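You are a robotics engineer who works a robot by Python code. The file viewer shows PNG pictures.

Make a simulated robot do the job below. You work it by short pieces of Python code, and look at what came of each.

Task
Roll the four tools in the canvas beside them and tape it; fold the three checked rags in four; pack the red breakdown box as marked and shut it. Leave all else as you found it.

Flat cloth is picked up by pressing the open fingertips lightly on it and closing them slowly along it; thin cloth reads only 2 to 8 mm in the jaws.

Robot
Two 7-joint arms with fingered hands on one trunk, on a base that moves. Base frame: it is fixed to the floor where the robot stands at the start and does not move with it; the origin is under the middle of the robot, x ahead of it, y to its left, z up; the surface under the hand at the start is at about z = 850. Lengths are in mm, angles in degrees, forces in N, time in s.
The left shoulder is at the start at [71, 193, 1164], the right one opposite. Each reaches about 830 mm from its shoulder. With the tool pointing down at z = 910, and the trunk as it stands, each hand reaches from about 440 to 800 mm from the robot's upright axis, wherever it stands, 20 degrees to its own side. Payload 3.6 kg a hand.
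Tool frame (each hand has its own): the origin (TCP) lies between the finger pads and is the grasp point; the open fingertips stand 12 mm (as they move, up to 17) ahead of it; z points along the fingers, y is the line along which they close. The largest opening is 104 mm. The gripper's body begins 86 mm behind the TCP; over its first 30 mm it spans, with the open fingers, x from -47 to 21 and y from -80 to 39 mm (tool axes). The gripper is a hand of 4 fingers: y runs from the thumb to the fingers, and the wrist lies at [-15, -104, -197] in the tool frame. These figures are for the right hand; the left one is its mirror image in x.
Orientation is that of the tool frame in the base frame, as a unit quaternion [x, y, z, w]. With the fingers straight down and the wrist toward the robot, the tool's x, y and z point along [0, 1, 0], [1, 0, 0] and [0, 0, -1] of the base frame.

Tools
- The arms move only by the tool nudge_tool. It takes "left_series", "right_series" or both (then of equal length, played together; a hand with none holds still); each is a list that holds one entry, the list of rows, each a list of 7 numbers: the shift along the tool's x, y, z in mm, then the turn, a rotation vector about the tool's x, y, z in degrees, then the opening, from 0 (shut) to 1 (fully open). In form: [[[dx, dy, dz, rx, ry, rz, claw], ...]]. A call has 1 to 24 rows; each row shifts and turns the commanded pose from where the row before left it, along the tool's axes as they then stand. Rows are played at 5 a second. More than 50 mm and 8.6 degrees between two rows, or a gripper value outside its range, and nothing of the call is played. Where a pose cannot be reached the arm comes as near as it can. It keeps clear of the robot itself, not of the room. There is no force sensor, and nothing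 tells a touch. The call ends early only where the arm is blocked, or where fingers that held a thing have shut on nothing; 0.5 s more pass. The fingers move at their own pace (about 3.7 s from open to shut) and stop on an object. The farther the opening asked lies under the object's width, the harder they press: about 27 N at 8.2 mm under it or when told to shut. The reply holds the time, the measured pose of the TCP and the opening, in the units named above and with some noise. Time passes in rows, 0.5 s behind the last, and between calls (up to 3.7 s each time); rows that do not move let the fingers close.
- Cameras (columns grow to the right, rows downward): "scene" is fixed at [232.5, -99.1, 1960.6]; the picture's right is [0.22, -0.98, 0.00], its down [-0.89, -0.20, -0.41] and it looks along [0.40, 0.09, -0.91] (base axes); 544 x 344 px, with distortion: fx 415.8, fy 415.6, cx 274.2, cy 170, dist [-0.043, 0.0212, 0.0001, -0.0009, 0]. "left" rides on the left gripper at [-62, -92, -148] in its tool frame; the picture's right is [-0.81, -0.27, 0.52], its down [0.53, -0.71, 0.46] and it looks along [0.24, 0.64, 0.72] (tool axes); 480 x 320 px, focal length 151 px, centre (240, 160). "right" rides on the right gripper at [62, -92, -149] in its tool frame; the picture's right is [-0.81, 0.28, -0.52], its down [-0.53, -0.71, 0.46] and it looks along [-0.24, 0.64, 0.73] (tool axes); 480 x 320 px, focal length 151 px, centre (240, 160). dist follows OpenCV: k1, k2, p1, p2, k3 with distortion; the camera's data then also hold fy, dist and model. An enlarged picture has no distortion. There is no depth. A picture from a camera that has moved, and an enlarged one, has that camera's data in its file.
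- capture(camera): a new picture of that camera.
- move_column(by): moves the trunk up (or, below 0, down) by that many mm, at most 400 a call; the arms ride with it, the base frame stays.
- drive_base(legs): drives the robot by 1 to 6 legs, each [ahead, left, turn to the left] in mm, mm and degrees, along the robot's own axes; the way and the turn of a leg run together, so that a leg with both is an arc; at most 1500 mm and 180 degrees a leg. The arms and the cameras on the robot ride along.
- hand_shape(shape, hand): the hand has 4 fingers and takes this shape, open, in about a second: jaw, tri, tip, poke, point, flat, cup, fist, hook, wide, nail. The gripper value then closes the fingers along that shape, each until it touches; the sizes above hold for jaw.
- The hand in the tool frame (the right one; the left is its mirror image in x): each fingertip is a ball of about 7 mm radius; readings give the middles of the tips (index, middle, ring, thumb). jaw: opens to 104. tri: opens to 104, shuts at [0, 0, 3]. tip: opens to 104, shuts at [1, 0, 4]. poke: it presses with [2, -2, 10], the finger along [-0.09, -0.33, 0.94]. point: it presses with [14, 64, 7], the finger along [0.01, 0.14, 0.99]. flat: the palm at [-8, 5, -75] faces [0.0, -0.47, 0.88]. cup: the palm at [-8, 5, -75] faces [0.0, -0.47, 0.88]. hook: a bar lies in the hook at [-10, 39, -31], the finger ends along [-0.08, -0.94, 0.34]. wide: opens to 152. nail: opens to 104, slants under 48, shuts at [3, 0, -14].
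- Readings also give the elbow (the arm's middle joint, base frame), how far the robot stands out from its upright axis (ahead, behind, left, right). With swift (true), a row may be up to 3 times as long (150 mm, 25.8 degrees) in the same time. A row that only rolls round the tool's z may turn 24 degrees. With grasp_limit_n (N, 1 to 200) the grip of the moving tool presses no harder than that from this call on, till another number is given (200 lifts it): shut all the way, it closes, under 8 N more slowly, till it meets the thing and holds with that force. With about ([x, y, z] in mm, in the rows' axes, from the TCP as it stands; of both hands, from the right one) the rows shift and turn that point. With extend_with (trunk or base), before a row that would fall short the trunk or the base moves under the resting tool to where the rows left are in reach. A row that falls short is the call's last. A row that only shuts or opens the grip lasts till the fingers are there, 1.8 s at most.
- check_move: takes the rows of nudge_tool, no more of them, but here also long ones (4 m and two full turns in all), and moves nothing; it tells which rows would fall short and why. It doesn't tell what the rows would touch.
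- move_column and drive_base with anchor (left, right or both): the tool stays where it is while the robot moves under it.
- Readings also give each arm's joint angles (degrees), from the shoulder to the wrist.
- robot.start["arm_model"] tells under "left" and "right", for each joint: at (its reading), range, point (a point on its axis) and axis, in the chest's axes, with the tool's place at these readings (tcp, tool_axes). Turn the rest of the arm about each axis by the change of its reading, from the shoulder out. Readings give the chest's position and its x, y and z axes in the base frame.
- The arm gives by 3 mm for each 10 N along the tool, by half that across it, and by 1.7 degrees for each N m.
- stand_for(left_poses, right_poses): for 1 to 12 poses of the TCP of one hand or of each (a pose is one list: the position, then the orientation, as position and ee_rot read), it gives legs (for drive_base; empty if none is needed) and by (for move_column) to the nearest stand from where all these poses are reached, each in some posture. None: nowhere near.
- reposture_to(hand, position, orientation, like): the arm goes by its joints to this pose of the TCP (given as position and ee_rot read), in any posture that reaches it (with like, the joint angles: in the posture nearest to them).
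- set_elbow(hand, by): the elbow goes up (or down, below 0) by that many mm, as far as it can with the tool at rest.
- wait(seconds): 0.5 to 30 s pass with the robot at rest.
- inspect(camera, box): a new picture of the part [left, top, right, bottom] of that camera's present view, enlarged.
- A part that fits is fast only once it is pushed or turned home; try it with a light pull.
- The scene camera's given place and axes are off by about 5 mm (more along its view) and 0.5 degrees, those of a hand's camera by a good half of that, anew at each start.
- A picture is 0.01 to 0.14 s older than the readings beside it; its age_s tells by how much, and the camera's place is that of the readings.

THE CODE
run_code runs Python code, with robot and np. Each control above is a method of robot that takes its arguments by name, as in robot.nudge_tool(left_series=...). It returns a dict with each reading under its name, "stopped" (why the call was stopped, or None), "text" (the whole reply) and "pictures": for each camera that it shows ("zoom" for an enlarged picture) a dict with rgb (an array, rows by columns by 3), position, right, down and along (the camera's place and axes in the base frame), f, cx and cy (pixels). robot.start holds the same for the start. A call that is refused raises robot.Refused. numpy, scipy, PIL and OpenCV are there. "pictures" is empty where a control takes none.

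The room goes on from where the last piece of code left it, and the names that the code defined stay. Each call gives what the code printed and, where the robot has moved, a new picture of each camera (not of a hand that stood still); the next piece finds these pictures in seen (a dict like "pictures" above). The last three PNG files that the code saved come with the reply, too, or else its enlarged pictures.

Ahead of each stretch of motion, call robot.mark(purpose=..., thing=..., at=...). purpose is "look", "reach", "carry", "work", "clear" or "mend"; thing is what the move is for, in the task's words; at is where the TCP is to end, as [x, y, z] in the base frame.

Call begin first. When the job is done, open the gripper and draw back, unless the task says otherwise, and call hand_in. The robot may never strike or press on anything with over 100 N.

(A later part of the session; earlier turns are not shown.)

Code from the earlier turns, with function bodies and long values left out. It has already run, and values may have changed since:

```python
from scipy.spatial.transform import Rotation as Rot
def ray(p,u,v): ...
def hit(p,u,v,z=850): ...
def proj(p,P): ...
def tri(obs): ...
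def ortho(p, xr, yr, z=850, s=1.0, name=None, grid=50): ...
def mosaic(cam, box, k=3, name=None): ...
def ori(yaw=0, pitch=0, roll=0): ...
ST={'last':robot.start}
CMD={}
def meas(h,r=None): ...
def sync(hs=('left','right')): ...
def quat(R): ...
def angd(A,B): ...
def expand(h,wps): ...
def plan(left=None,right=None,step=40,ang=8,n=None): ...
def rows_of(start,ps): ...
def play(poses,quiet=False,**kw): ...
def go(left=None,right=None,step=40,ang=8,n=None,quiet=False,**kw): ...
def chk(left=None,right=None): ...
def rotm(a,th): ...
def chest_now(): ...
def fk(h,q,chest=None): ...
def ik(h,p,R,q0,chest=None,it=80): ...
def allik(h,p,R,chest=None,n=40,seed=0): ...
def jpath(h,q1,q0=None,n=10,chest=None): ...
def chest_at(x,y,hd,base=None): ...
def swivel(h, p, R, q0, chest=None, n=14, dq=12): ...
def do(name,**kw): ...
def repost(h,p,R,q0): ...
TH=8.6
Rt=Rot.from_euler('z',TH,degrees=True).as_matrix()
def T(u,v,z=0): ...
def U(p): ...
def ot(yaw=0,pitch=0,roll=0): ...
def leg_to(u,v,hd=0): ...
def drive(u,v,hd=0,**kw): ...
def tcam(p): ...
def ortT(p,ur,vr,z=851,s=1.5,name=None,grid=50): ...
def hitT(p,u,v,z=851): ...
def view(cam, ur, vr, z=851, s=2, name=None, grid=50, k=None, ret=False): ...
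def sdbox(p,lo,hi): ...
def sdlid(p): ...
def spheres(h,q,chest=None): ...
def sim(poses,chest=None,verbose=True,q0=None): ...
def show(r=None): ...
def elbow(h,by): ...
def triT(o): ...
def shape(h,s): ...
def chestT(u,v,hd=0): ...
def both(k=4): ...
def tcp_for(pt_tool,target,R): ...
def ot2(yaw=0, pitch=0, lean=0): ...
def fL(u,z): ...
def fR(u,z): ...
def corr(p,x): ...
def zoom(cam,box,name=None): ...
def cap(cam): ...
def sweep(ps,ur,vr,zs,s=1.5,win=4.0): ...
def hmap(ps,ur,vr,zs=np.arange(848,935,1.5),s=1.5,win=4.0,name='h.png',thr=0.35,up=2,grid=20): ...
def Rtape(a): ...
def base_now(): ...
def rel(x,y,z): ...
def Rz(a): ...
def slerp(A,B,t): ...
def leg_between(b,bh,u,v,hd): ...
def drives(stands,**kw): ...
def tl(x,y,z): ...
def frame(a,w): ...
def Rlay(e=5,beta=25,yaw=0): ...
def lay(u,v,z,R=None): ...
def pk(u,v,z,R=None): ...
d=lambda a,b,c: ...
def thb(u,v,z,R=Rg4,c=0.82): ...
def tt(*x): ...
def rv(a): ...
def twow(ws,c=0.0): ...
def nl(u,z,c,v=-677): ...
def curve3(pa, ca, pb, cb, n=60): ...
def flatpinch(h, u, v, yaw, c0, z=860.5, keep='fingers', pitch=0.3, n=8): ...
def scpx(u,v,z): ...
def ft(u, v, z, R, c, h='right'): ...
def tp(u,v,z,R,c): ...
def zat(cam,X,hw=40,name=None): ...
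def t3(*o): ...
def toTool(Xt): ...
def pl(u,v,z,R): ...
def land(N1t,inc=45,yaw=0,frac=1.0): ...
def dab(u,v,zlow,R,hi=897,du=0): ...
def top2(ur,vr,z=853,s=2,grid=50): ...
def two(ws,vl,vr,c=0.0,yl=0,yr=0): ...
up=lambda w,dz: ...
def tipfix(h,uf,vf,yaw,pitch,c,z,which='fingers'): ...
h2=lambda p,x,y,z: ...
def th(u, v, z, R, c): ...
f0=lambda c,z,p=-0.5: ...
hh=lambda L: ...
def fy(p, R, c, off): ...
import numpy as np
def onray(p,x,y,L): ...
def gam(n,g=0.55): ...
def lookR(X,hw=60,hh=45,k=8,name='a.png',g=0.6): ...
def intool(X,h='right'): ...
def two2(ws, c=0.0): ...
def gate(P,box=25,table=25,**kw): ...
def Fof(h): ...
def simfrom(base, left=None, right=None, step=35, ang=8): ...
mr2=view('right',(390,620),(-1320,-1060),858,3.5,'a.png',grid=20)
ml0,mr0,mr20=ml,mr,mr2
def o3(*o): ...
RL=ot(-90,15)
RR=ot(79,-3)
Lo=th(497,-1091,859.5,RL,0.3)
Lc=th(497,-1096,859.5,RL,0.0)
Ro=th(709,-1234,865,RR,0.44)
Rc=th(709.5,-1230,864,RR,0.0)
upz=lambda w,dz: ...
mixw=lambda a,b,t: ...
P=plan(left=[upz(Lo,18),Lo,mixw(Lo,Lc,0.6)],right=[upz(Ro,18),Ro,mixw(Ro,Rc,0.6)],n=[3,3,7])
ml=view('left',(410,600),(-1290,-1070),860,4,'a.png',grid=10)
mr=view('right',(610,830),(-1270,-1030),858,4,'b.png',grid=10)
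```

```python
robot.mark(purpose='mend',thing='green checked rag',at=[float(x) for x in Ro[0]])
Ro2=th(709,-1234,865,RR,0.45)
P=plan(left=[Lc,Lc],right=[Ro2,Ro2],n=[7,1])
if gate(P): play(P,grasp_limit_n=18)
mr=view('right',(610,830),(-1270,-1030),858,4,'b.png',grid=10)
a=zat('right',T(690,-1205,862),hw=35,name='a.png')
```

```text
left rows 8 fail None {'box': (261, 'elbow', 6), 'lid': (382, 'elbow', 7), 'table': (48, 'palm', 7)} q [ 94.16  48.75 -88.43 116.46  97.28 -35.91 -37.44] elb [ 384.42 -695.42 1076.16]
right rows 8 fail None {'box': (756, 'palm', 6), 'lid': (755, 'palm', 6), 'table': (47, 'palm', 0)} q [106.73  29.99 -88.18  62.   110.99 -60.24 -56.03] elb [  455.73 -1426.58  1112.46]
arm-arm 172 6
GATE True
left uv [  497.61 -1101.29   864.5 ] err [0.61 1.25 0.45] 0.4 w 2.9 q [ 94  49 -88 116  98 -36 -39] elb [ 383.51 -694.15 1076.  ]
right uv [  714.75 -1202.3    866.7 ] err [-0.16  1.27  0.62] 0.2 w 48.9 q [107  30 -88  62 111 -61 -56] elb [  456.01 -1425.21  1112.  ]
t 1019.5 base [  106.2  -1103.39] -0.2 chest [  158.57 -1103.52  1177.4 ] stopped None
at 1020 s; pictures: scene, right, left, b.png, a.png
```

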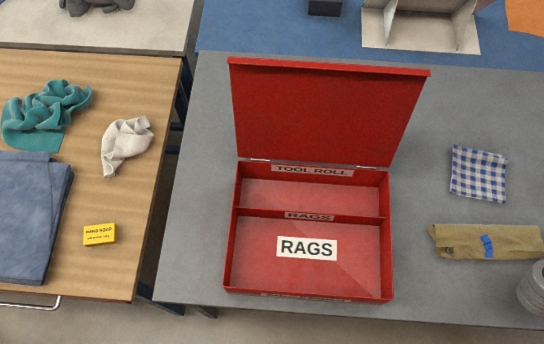

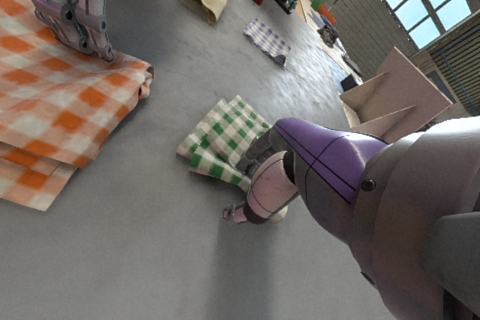

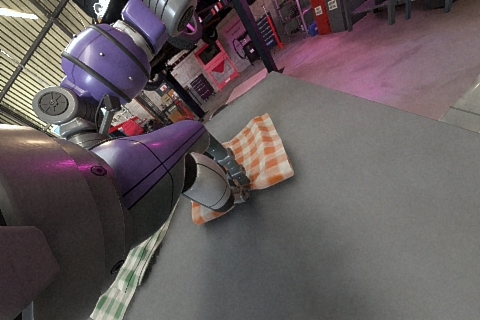

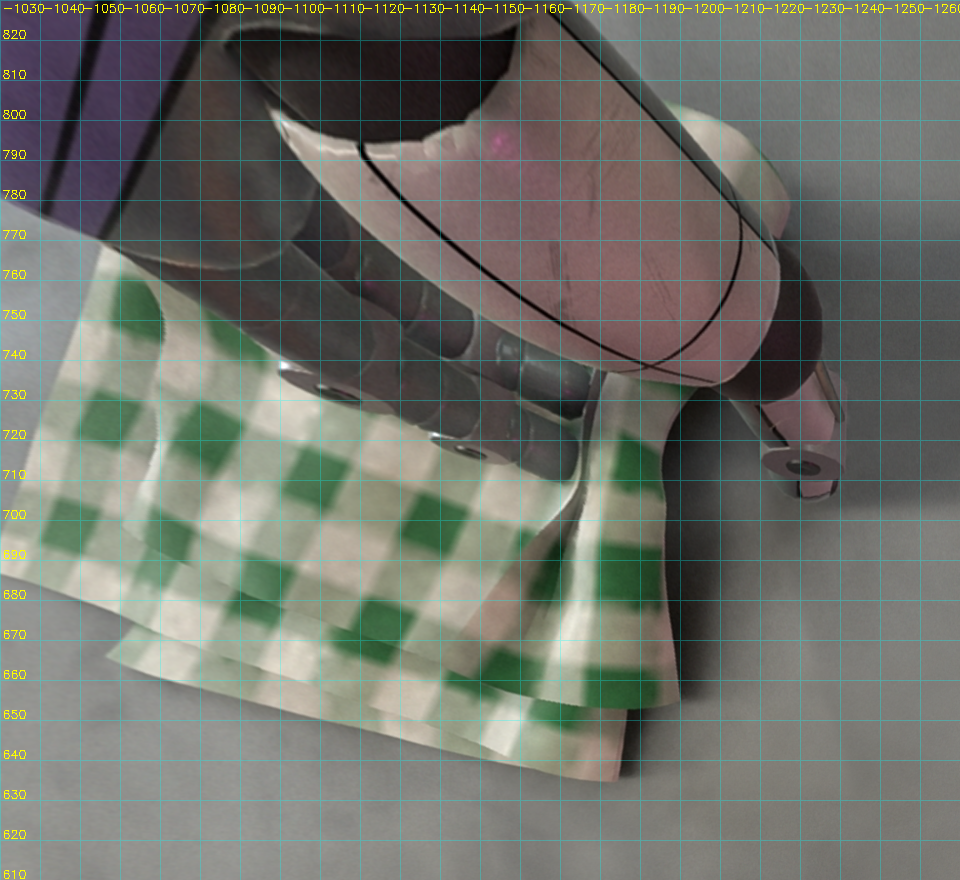

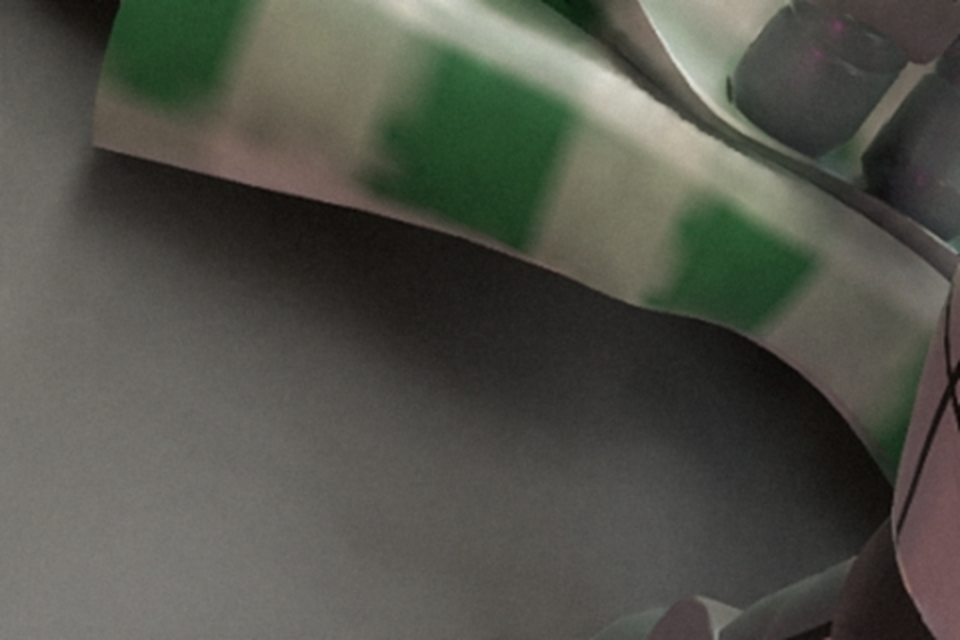

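```python
print(ST['last']['left_gripper_width'],ST['last']['left_fingertips'])
a=zat('right',T(545,-1120,865),hw=45,name='a.png');gam('a.png',0.8)
b=zat('left',T(490,-1105,865),hw=35,name='b.png');gam('b.png',0.8)
```

```text
2.9 [[-8.3, 7.7, 3.4], [12.1, 8.9, 2.9], [26.8, 4.3, 0.1], [-1.1, -6.3, 1.9]]
at 1020 s; pictures: a.png, b.png
```

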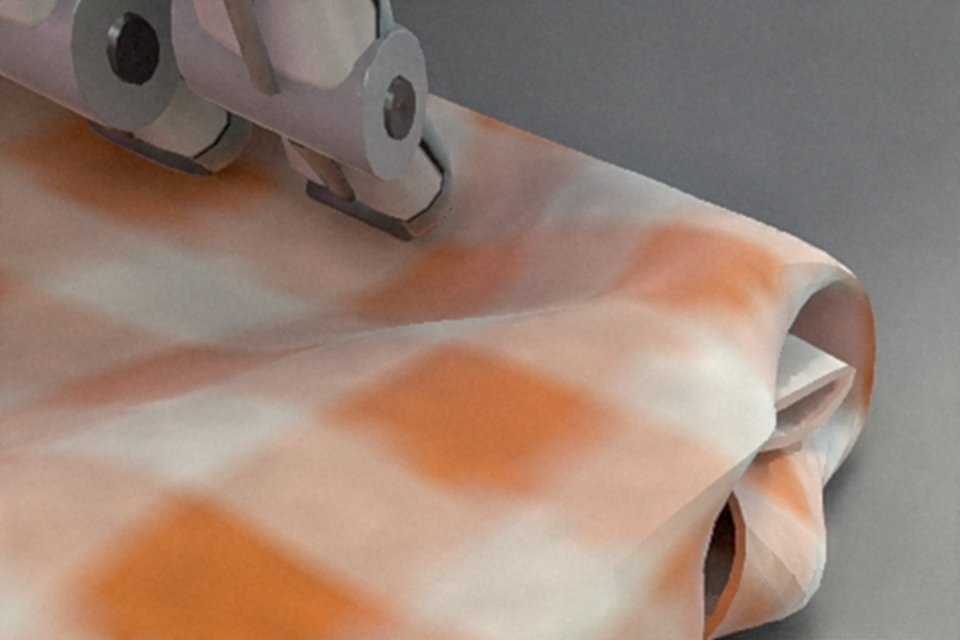

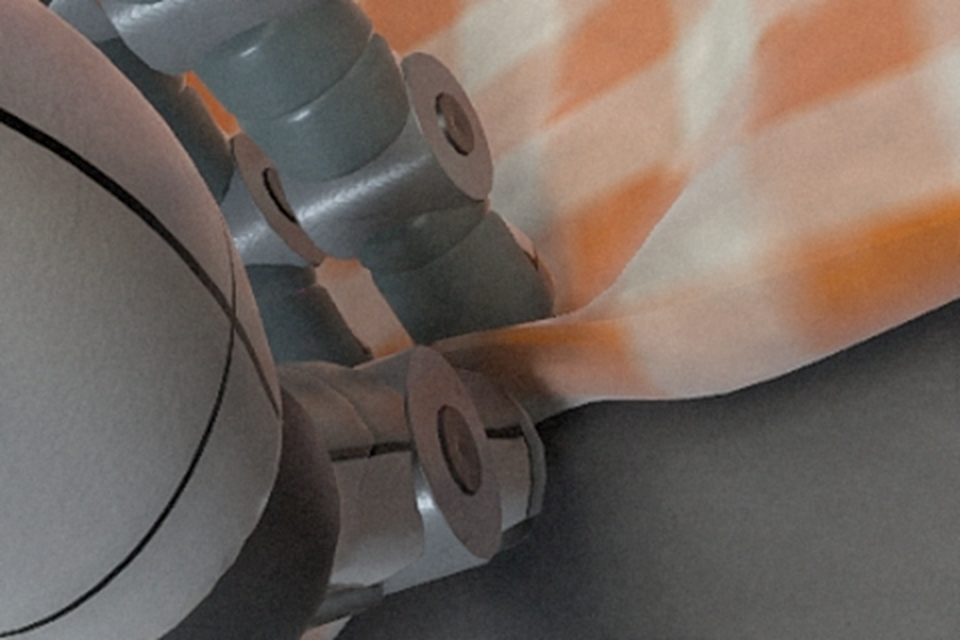

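```python
robot.mark(purpose='reach',thing='green and orange checked rags',at=[float(x) for x in T(716,-1186,862)])
RL0=ot(-90,1);RR0=ot(79,0)
L1=th(497,-1091,860,ot(-90,14),0.22)
L2=(T(497,-1111,861.5),RL0,0.24)
L3=(T(497,-1109,861.8),RL0,0.0)
F=Fof('right')
R1=ft(F[0],F[1],859.5,RR0,0.30);R2=ft(F[0]-0.3,F[1]-1,858.3,RR0,0.2);R3=ft(F[0]-1,F[1]-4,858.5,RR0,0.0)
print(U(R3[0]))
P=plan(left=[L1,L2,L3,L3],right=[R1,R2,R3,R3],n=[4,3,6,3])
if gate(P): play(P,grasp_limit_n=18)
print(ST['last']['left_fingertips'],ST['last']['right_fingertips'])
a=zat('right',T(705,-1185,865),hw=45,name='a.png');gam('a.png',0.8)
b=zat('left',T(490,-1108,865),hw=45,name='b.png');gam('b.png',0.8)
c=zat('right',T(545,-1120,865),hw=55,name='c.png');gam('c.png',0.8)
```

```text
[  718.34 -1184.82   862.  ]
left rows 16 fail None {'box': (263, 'elbow', 0), 'lid': (381, 'elbow', 4), 'table': (44, 'palm', 11)} q [102.78  40.75 -93.43 116.74  84.2  -46.57 -17.52] elb [ 421.87 -729.24 1098.7 ]
right rows 16 fail None {'box': (741, 'palm', 12), 'lid': (740, 'palm', 12), 'table': (44, 'palm', 11)} q [105.02  28.36 -86.54  60.54 112.1  -58.53 -57.42] elb [  457.6  -1418.59  1104.17]
arm-arm 156 12
GATE True
left uv [  497.29 -1108.12   864.  ] err [0.29 0.88 2.2 ] 0.2 w 10.5 q [104  41 -94 117  85 -46 -18] elb [ 422.83 -728.42 1101.  ]
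right uv [  718.57 -1183.76   864.  ] err [0.23 1.06 2.  ] 0.3 w 10.5 q [105  28 -86  61 112 -59 -57] elb [  458.04 -1418.44  1103.  ]
t 1023.5 base [  106.2  -1103.39] -0.2 chest [  158.37 -1103.49  1175.9 ] stopped None
[[-6.0, 11.7, 3.1], [11.4, 10.4, 2.6], [26.9, 7.8, -0.6], [-0.4, -4.4, 0.5]] [[6.6, 11.6, 4.5], [-9.8, 11.5, 3.4], [-28.1, 7.8, 0.4], [1.9, -5.9, -0.1]]
at 1024 s; pictures: scene, right, left, a.png, b.png, c.png
```

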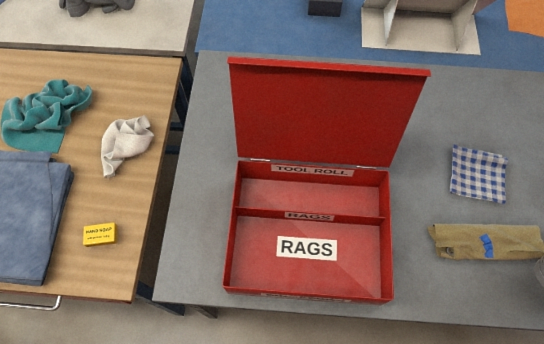

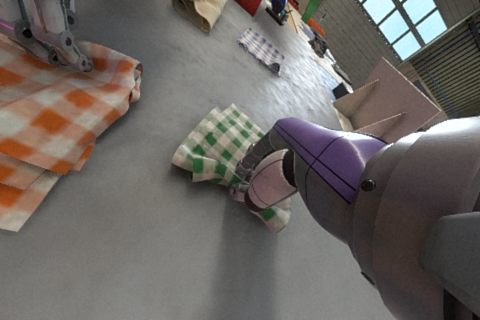

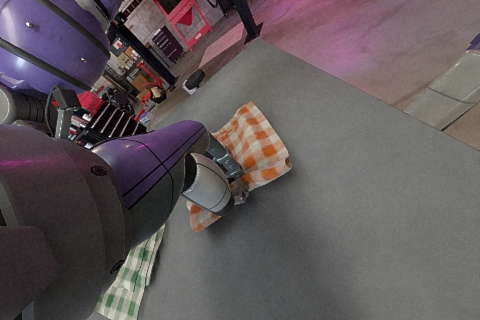

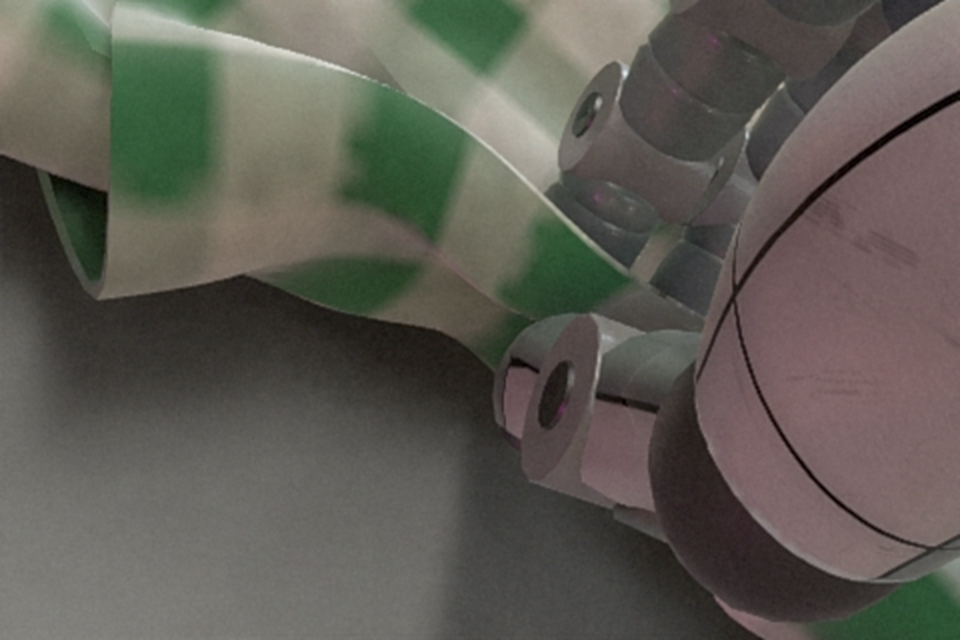

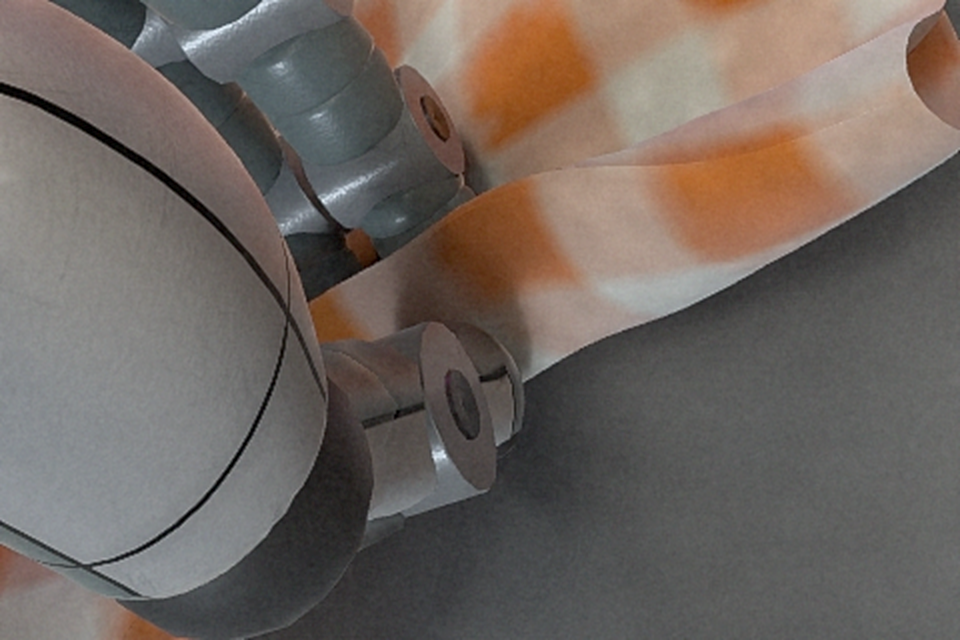

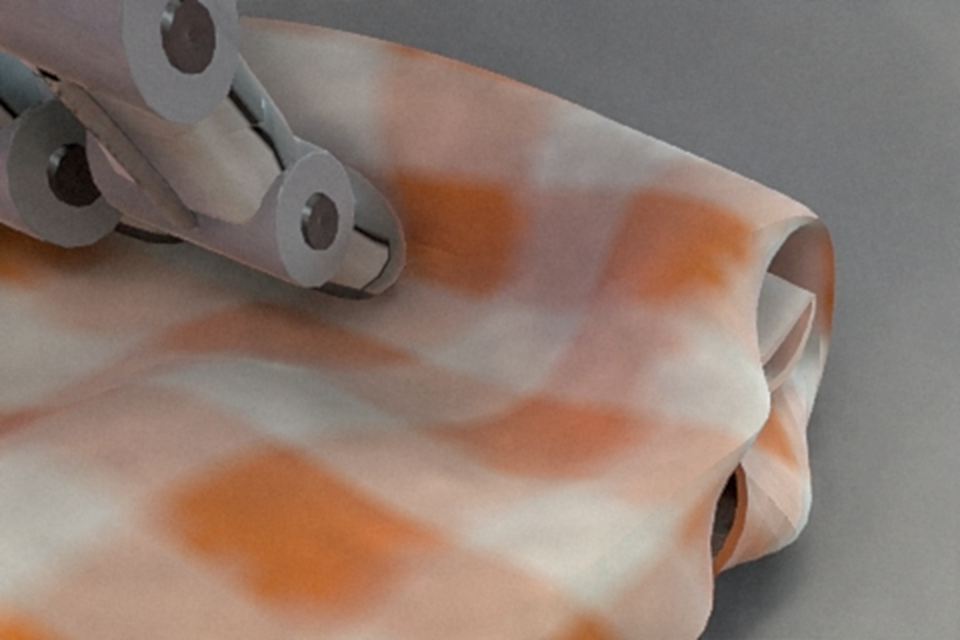

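```python
robot.mark(purpose='carry',thing='green and orange checked rags',at=[float(x) for x in T(538,-1262,1160)])
P=plan(left=[(T(497,-1110,885),RL0,0.0),(T(500,-1150,960),RL0,0.0),(T(515,-1150,1050),RL0,0.0),(T(538,-1108,1160),ot(-90,0),0.0)],
       right=[(T(718,-1183,885),RR0,0.0),(T(720,-1150,960),RR0,0.0),(T(690,-1190,1050),ot(82,0),0.0),(T(538,-1262,1160),ot(90,0),0.0)],step=[8,16,22,28])
print(min(round(float(np.linalg.norm(l[0]-r[0]))) for l,r in zip(P['left'],P['right'])))
if gate(P): play(P)
a=zat('left',T(538,-1130,1070),hw=90,name='a.png');b=zat('right',T(538,-1240,1070),hw=90,name='b.png')
```

```text
129
left rows 22 fail None {'box': (302, 'elbow', 0), 'lid': (383, 'elbow', 0), 'table': (52, 'palm', 0)} q [132.07  33.34 -72.58  99.62 118.14 -76.84 -17.75] elb [ 441.76 -762.61 1240.93]
right rows 22 fail None {'box': (708, 'palm', 8), 'lid': (704, 'palm', 8), 'table': (52, 'palm', 0)} q [133.53  56.48 -74.53 100.68 128.2  -86.5  -36.5 ] elb [  362.93 -1540.61  1225.54]
arm-arm 40 18
GATE True
left uv [  538.64 -1106.89  1160.4 ] err [0.64 1.11 0.4 ] 0.3 w 4.2 q [130  33 -72 100 118 -77 -18] elb [ 442.91 -762.81 1239.  ]
right uv [  538.65 -1259.91  1159.9 ] err [ 0.65  2.09 -0.1 ] 0.3 w 7.3 q [134  57 -76 101 128 -85 -37] elb [  362.71 -1540.56  1230.  ]
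t 1028.5 base [  106.2  -1103.39] -0.2 chest [  158.16 -1103.56  1179.3 ] stopped None
at 1030 s; pictures: scene, right, left, a.png, b.png
```

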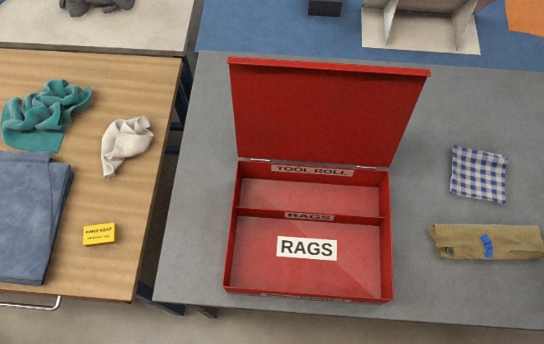

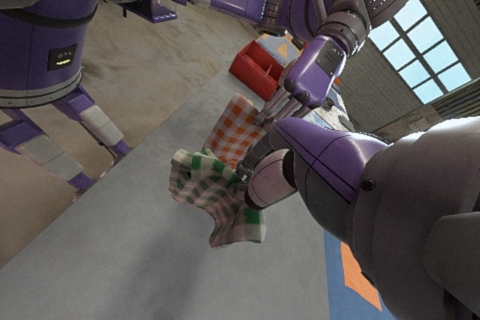

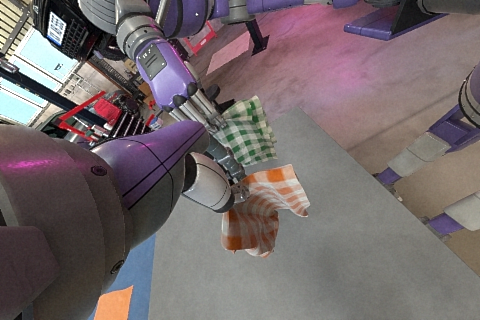

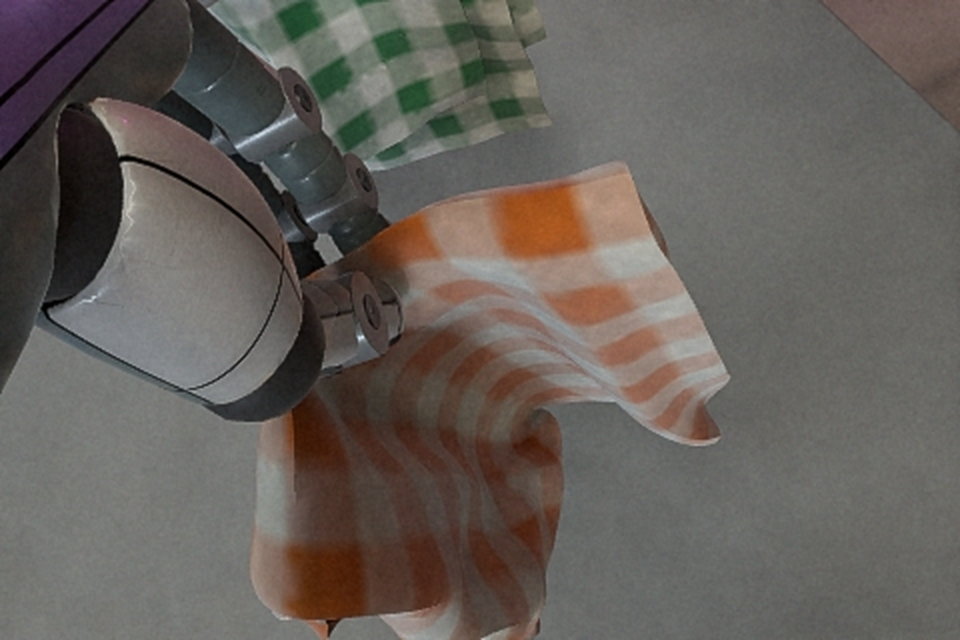

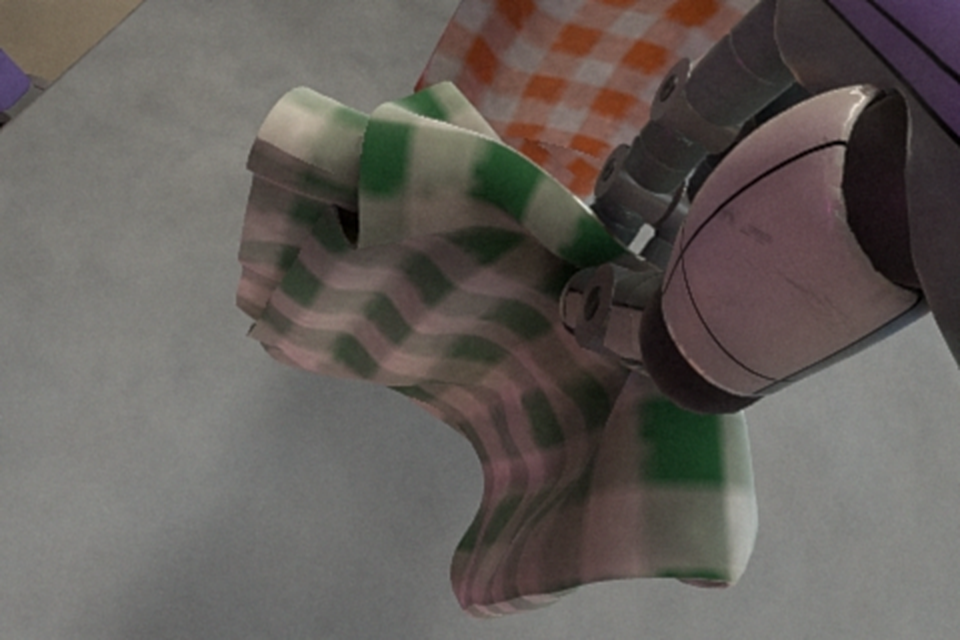

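```python
a=zat('left',T(520,-1255,1080),hw=45,name='a.png');gam('a.png',0.8);b=zat('right',T(525,-1110,1080),hw=50,name='b.png');gam('b.png',0.8)
for base in [(32,-230,0),(32,-200,0),(15,-230,0)]:
    print(base)
    L=[(T(462,-235,1030),ot(-90,0),0.0),(T(462,-215,1000),ot(-90,0),0.0),(T(462,-150,935),ot(-90,-4),0.0),(T(462,-105,890),ot(-90,-8),0.0),(T(462,-85,874),ot(-90,-10),0.0)]
    R_=[(T(462,-378,1030),ot(90,0),0.0),(T(462,-365,1000),ot(90,0),0.0),(T(462,-300,935),ot(90,0),0.0),(T(462,-255,890),ot(90,0),0.0),(T(462,-236,874),ot(90,0),0.0)]
    r_=simfrom(base,left=L,right=R_,step=20)
```

```text
(32, -230, 0)
left rows 20 fail None {'box': (-70, 'palm', 19), 'lid': (176, 'flange', 19), 'table': (52, 'palm', 19)} q [104.21  55.77 -88.41 111.69  95.78 -61.88 -38.87] elb [ 293.98  204.97 1123.14]
right rows 20 fail None {'box': (-66, 'palm', 19), 'lid': (173, 'flange', 19), 'table': (56, 'palm', 19)} q [106.76  39.89 -94.38 109.15  93.62 -47.65 -26.38] elb [ 355.78 -599.31 1117.44]
arm-arm 44 19
(32, -200, 0)
left rows 20 fail None {'box': (-70, 'palm', 19), 'lid': (176, 'flange', 19), 'table': (52, 'palm', 19)} q [105.64  51.37 -90.22 111.81  93.86 -60.6  -33.82] elb [ 312.49  219.01 1123.29]
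right rows 20 fail None {'box': (-66, 'palm', 19), 'lid': (173, 'flange', 19), 'table': (56, 'palm', 19)} q [106.13  44.82 -93.61 110.44  96.15 -48.55 -31.13] elb [ 339.49 -590.87 1118.39]
arm-arm 44 19
(15, -230, 0)
left rows 20 fail None {'box': (-70, 'palm', 19), 'lid': (176, 'flange', 19), 'table': (52, 'palm', 19)} q [104.22  53.74 -87.71 107.52  97.04 -62.81 -41.19] elb [ 285.3   197.77 1121.53]
right rows 20 fail None {'box': (-66, 'palm', 19), 'lid': (173, 'flange', 19), 'table': (56, 'palm', 19)} q [106.78  38.51 -93.75 105.02  96.34 -48.47 -30.  ] elb [ 342.98 -593.   1117.05]
arm-arm 44 19
at 1031 s; pictures: a.png, b.png
```

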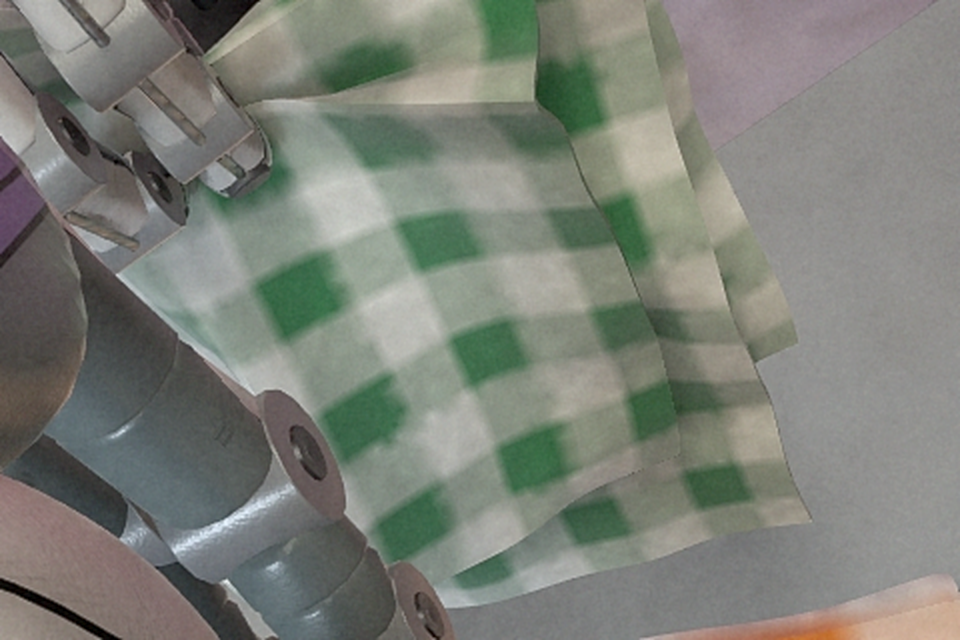

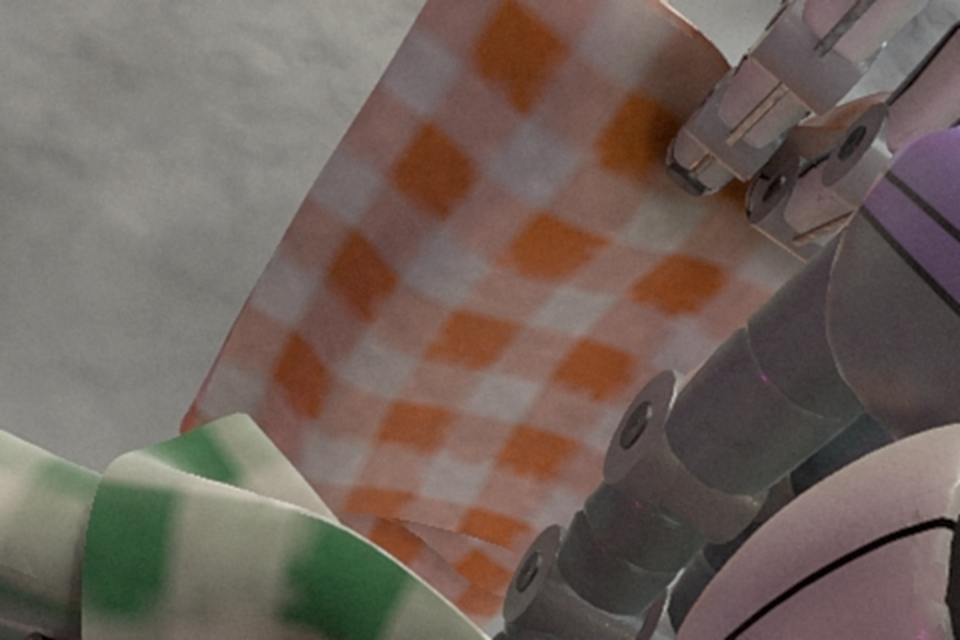

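```python
ms=view('scene',(330,720),(-430,30),968,2.2,'a.png',grid=20)
ms2=view('scene',(330,720),(-430,30),853,2.2,'b.png',grid=20)
def handS(h,p,R,c):
    m=1 if h=='right' else -1;y0=7+52*c;S=[]
    for x in (6,-11,-29):
        S+=[([x,y0,3],8,'tip'),([x*1.1,y0+14-10*c,-14],9,'dip'),([x*1.15,y0+26-19*c,-40],10,'pip'),([x*1.15,(y0+26-19*c+28)/2,-60],11,'fing'),([x*1.15,27,-80],12,'mcp')]
    S+=[([0,-y0,3],8,'th'),([0,-y0-12+11*c,-16],10,'thip'),([2,-(22+30*c),-38],14,'thb'),([2,-(32+20*c),-60],17,'thb'),([-2,-50,-86],20,'thbase')]
    for y in (-55,-25,10):
        for x in (-27,1): S.append(([x,y,-105],21,'body'))
    return np.array([(*(p+R@(np.array(a)*[m,1,1])),r) for a,r,n in S]),[n for a,r,n in S]
WALLS={'front':([357,-403,850],[361,-3,969]),'rear':([683,-403,850],[687,-3,969]),'left':([357,-7,850],[687,-3,969]),'right':([357,-403,850],[687,-399,969]),'div':([567,-403,850],[571,-3,927])}
def simb(P,chest=None,verbose=True,lid=True):
    res=sim(P,chest=chest,verbose=False);ok=True
    for h in P:
        worst={};q=np.array(ST['last'][h+'_joint angles'],float);fail=None
        for i,((p,R,c),(qq,S)) in enumerate(zip(P[h],res[h])):
            pp,RR=fk(h,qq,chest)[:2]
            if np.linalg.norm(pp-p)>2 and fail is None: fail=i
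            N=spheres(h,qq,chest)[1];k=[j for j,n in enumerate(N) if n!='palm'];S=S[k];N=[N[j] for j in k]
            S2,N2=handS(h,p,R,c);S=np.r_[S,S2];N=N+N2;X=S[:,:3]@Rt
            ds={w:sdbox(X,*b) for w,b in WALLS.items()}
            if lid: ds['lid']=sdlid(X)
            for w,dd in ds.items():
                dd=dd-S[:,3];j=dd.argmin()
                if w not in worst or dd[j]<worst[w][0]: worst[w]=(round(float(dd[j])),N[j],i)
        mn=min(v[0] for v in worst.values());ok&=(fail is None and mn>=4)
        if verbose: print(h,'rows',len(P[h]),'fail',fail,{k:v for k,v in worst.items() if v[0]<60},'q',np.round(res[h][-1][0]),'elb',np.round(U(fk(h,res[h][-1][0],chest)[2][3])))
    dm=min((np.linalg.norm(a[1][:,None,:3]-b[1][None,:,:3],axis=-1)-a[1][:,None,3]-b[1][None,:,3]).min() for a,b in zip(res['left'],res['right']))
    ok&=dm>12
    if verbose: print('arm-arm',round(dm),'OK' if ok else 'NOT OK')
    return ok
def simbfrom(base,left=None,right=None,step=25,ang=8):
    b=ST['last']['robot x, y, heading'];nb=T(base[0],base[1]);dh=base[2]+TH-b[2]
    Rz=Rot.from_euler('z',dh,degrees=True).as_matrix();sv={h:list(CMD[h]) for h in CMD}
    for h in CMD: CMD[h]=[Rz@(sv[h][0]-[b[0],b[1],0])+[nb[0],nb[1],0],Rz@sv[h][1],sv[h][2]]
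    try:
        P=plan(left=left,right=right,step=step,ang=ang);r=simb(P,chest=chestT(*base))
    finally:
        for h in sv: CMD[h]=sv[h]
    return r
RLm=ot(-90,0);RRm=ot(90,0)
for base in [(110,-330,0),(110,-280,0),(130,-330,0)]:
    print(base)
    L=[(T(464,-185,1150),RLm,0),(T(464,-185,1010),RLm,0),(T(464,-280,930),RLm,0),(T(464,-335,873),RLm,0),(T(464,-345,875),RLm,0.25),(T(464,-300,1020),RLm,0.3),(T(440,60,1100),ot(-70,10),0.3)]+[(T(440,60,1100),ot(-70,10),0.3)]*8
    w0=(T(540,-520,1160),RRm,0)
    R_=[w0]*6+[(T(464,-215,1150),RRm,0),(T(464,-215,1010),RRm,0),(T(464,-120,930),RRm,0),(T(464,-68,873),RRm,0),(T(464,-58,875),RRm,0.25),(T(464,-100,1020),RRm,0.3),(T(600,-480,1050),RRm,0.3),(T(742,-615,920),ot(82,0),0.3),(T(742,-615,862),ot(82,0),0.3)]
    simbfrom(base,left=L,right=R_)
```

```text
(110, -330, 0)
left rows 98 fail None {'front': (47, 'cam', 21), 'left': (56, 'forearm', 21), 'right': (3, 'pip', 22), 'div': (59, 'fing', 21)} q [112. 103. -66. 104. 139. -87. -63.] elb [ 133.  172. 1186.]
right rows 98 fail None {'front': (47, 'cam', 59), 'left': (0, 'pip', 60), 'div': (59, 'fing', 59)} q [ 106.   25.  -84.   11.  124.  -85. -101.] elb [ 471. -625. 1113.]
arm-arm 84 NOT OK
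(110, -280, 0)
left rows 97 fail None {'front': (47, 'cam', 20), 'left': (54, 'forearm', 20), 'right': (3, 'pip', 21), 'div': (59, 'fing', 20)} q [113. 103. -65. 114. 138. -80. -55.] elb [ 133.  222. 1186.]
right rows 97 fail 93 {'front': (47, 'cam', 58), 'left': (0, 'pip', 59), 'div': (59, 'fing', 58)} q [105.  35. -81.  25. 122. -83. -98.] elb [ 446. -628. 1113.]
arm-arm 89 NOT OK
(130, -330, 0)
left rows 99 fail None {'front': (47, 'cam', 22), 'left': (53, 'forearm', 22), 'right': (3, 'pip', 23), 'div': (59, 'fing', 22)} q [113. 107. -67. 107. 140. -87. -63.] elb [ 133.  168. 1187.]
right rows 99 fail None {'front': (47, 'cam', 60), 'left': (0, 'pip', 61), 'div': (59, 'fing', 60)} q [105.  38. -86.  37. 124. -77. -90.] elb [ 459. -689. 1113.]
arm-arm 81 NOT OK
at 1031 s; pictures: a.png, b.png
```

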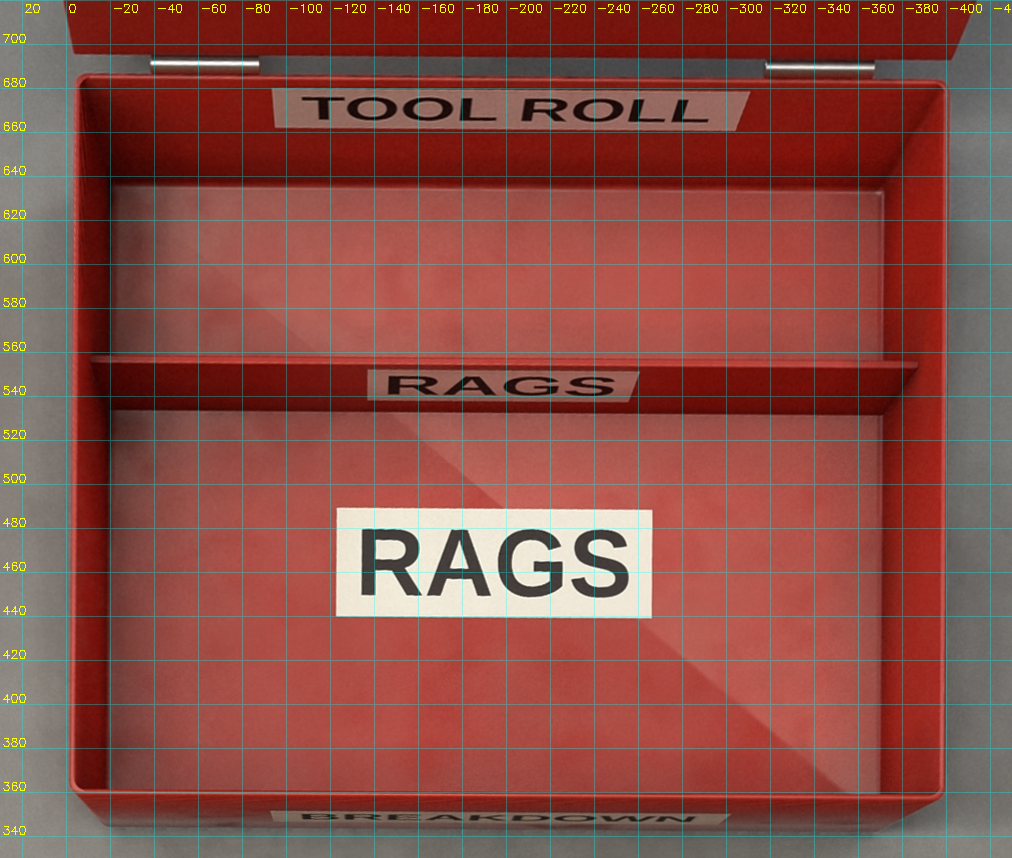

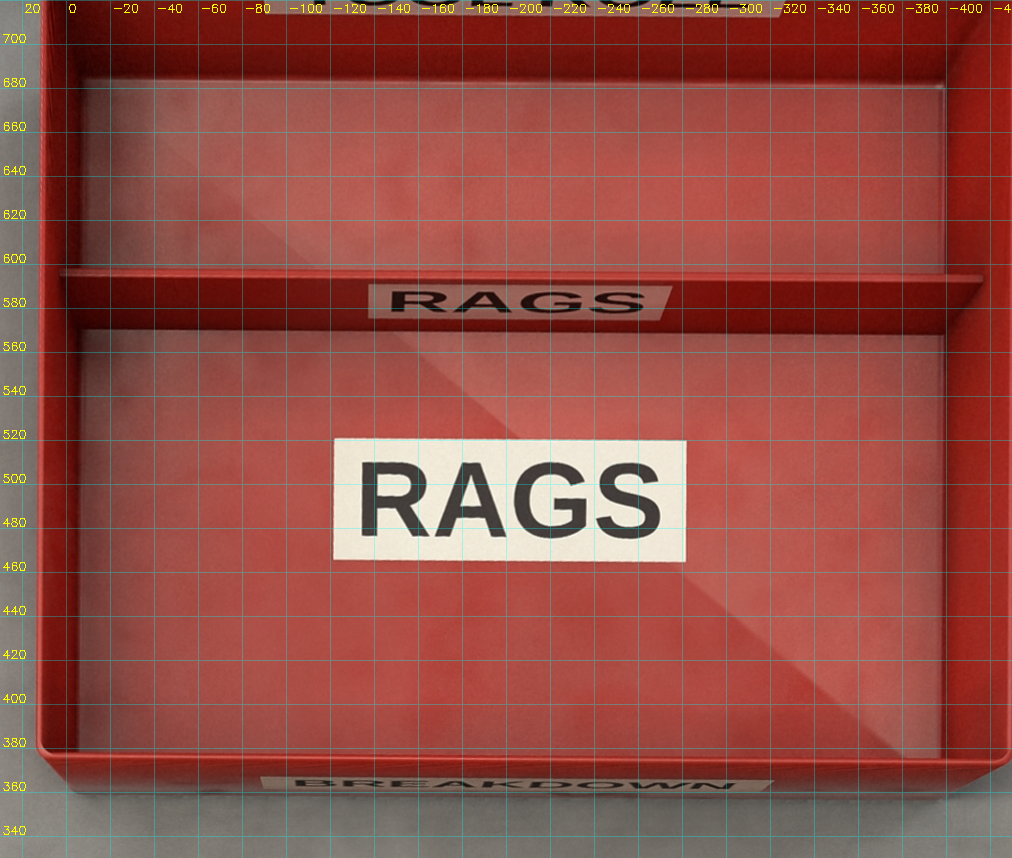

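```python
robot.mark(purpose='carry',thing='green and orange checked rags',at=[float(x) for x in T(567,-345,1160)])
drive(135,-340,0)
s=mosaic('scene',[200,120,544,344],3.5,'a.png')
```

```text
leg [ 27.47 763.44   0.2 ]
left uv [ 568.36 -351.95 1160.1 ] err [0. 0. 0.] 0.0 w 4.2 q [130  33 -72 100 118 -77 -18] elb [ 474.44   -6.01 1239.  ]
right uv [ 568.01 -505.42 1159.9 ] err [0. 0. 0.] 0.0 w 7.3 q [134  56 -76 101 128 -86 -37] elb [ 390.13 -784.15 1230.  ]
t 1038.0 base [ 133.38 -344.52] 0.0 chest [ 187.98 -346.61 1179.3 ] stopped None
base uv [ 133.38 -344.52    0.  ] 0.0
at 1040 s; pictures: scene, right, left, a.png
```

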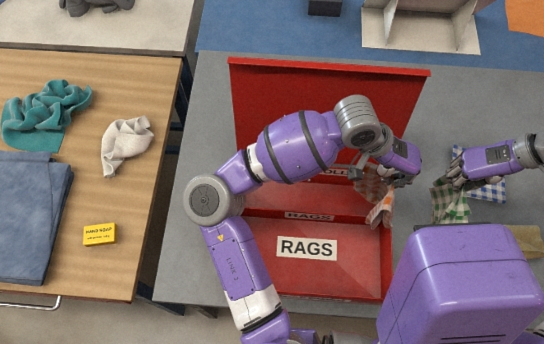

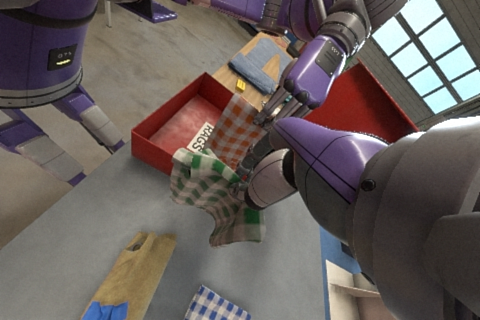

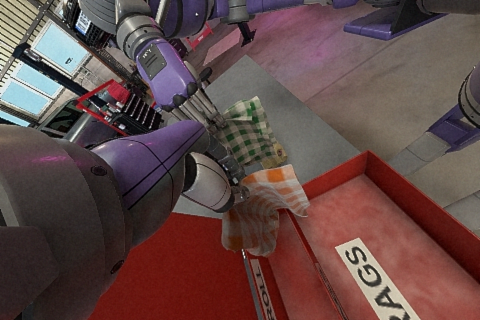

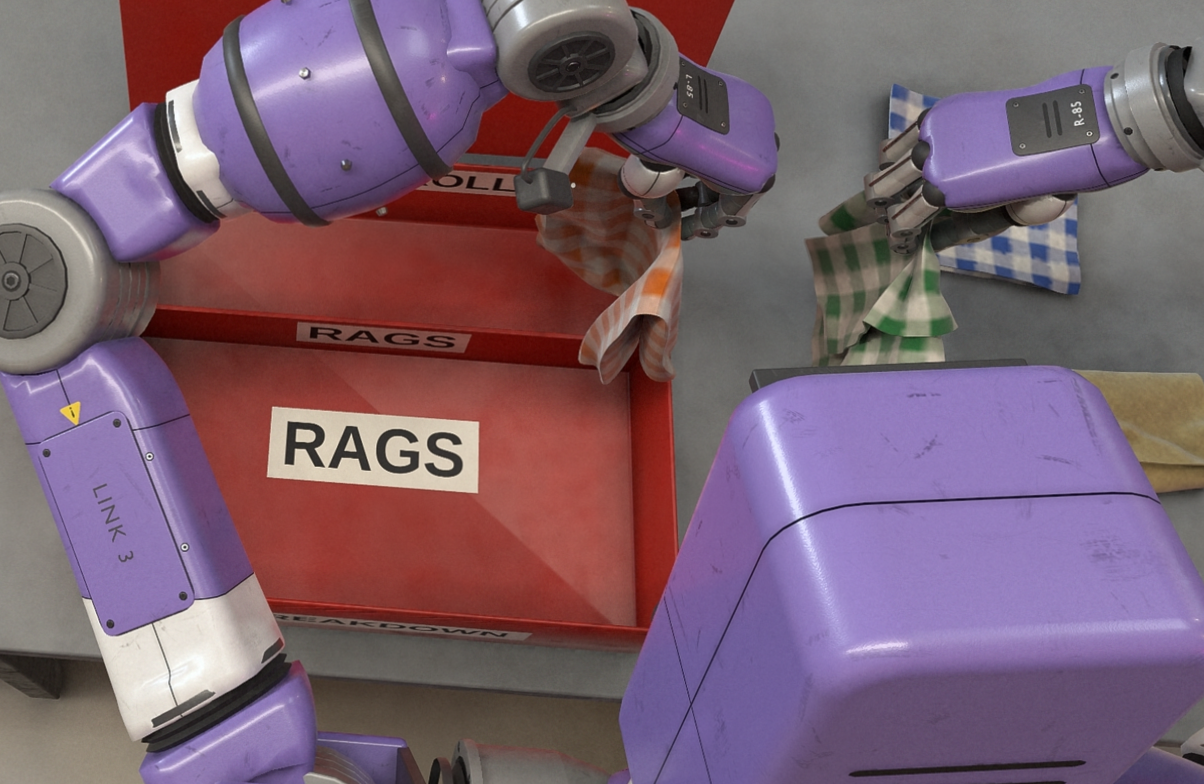

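```python
robot.mark(purpose='carry',thing='orange checked rag',at=[float(x) for x in T(461,-326,872)])
P=plan(left=[(T(480,-220,1150),RLm,0.0),(T(461,-150,1090),RLm,0.0),(T(461,-145,1025),RLm,0.0),(T(461,-175,995),RLm,0.0),(T(461,-225,965),RLm,0.0),(T(461,-275,922),RLm,0.0),(T(461,-310,888),RLm,0.0),(T(461,-326,872),RLm,0.0)],step=[28,22,18,14,14,14,14,12])
if simb(P): play(P)
ms=view('scene',(340,600),(-420,-60),860,3,'a.png',grid=20)
b=zat('left',T(461,-280,865),hw=130,name='b.png')
```

```text
left rows 35 fail None {'front': (44, 'cam', 34), 'left': (55, 'forearm', 34), 'right': (30, 'pip', 34)} q [ 96.  49. -88. 133.  74. -52.  -8.] elb [ 418.   62. 1086.]
arm-arm 80 OK
left uv [ 460.7  -324.84  871.8 ] err [-0.3   1.16 -0.2 ] 0.2 w 4.2 q [ 96  49 -87 133  74 -53  -7] elb [ 419.14   63.03 1080.  ]
right uv [ 568.11 -504.73 1159.9 ] err [0.1  0.69 0.  ] 0.1 w 7.3 q [135  56 -75 100 128 -86 -36] elb [ 391.27 -783.32 1226.  ]
t 1048.3 base [ 133.41 -344.32] 0.0 chest [ 189.3 -345.9 1173.5] stopped None
at 1048 s; pictures: scene, left, a.png, b.png
```

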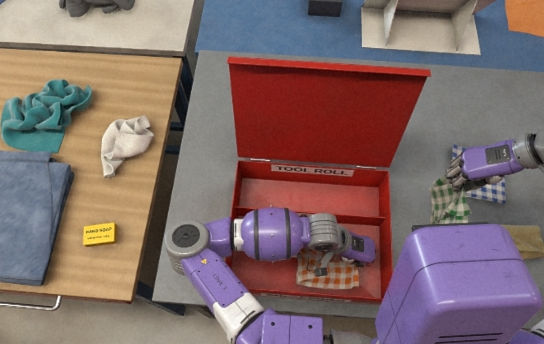

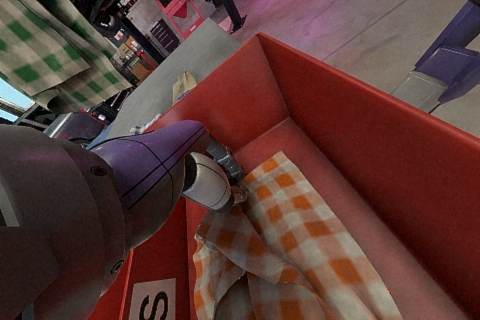

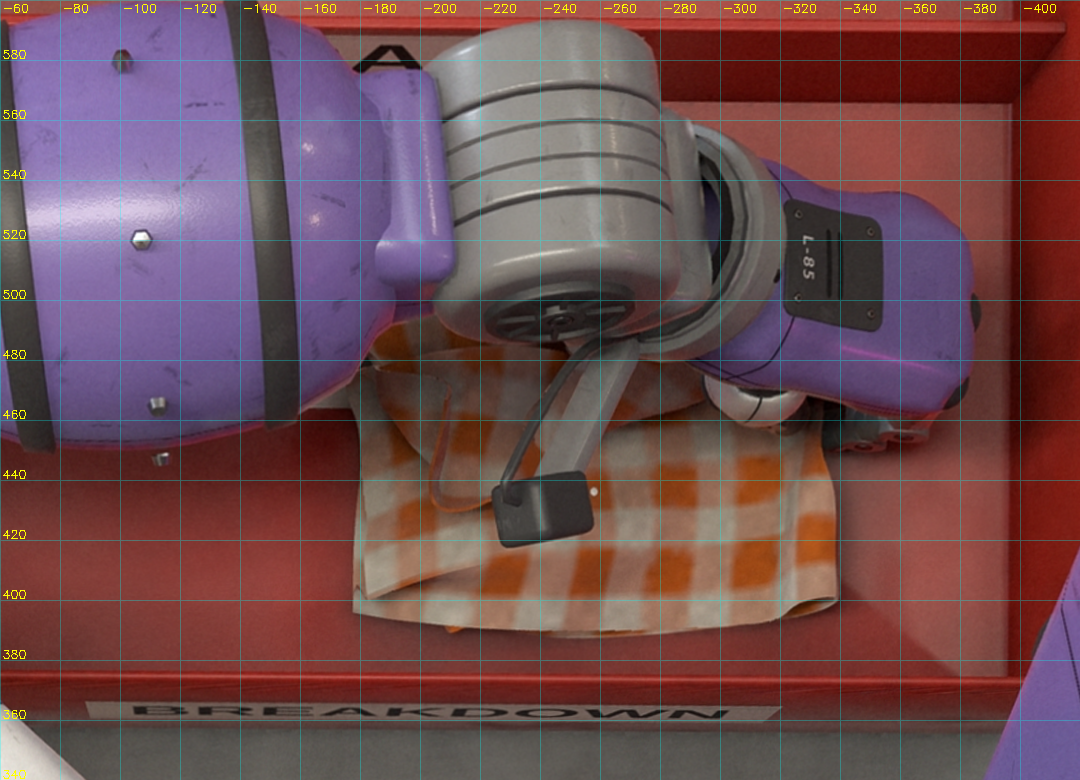

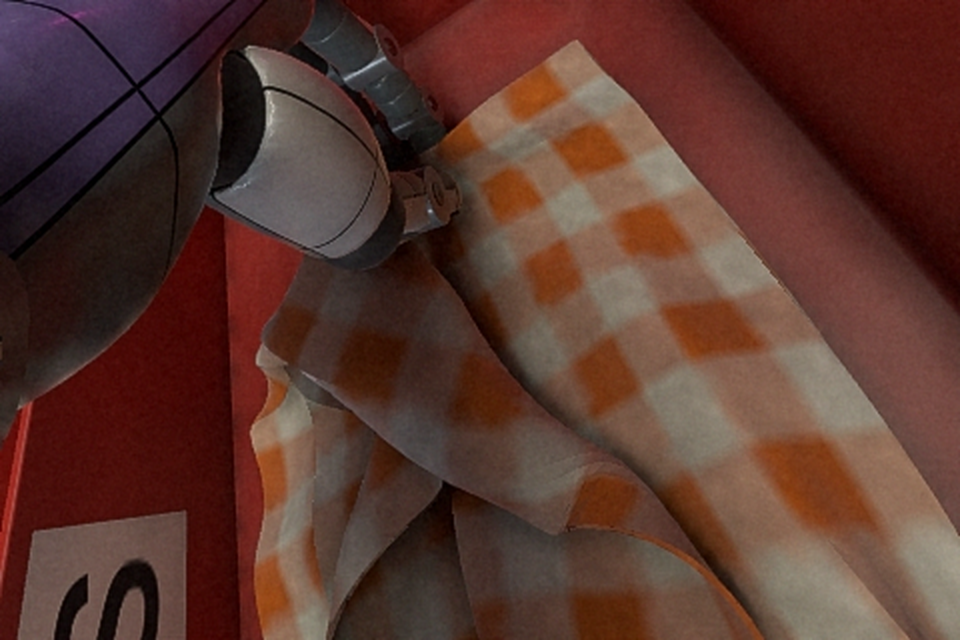

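```python
a=mosaic('left',[150,120,420,320],4,'a.png');gam('a.png',0.6)
ml=view('left',(360,590),(-400,-180),862,4,'b.png',grid=20);gam('b.png',0.65)
c=zat('right',T(490,-240,865),hw=45,name='c.png');gam('c.png',0.65)
```

```text
at 1048 s; pictures: a.png, b.png, c.png
```

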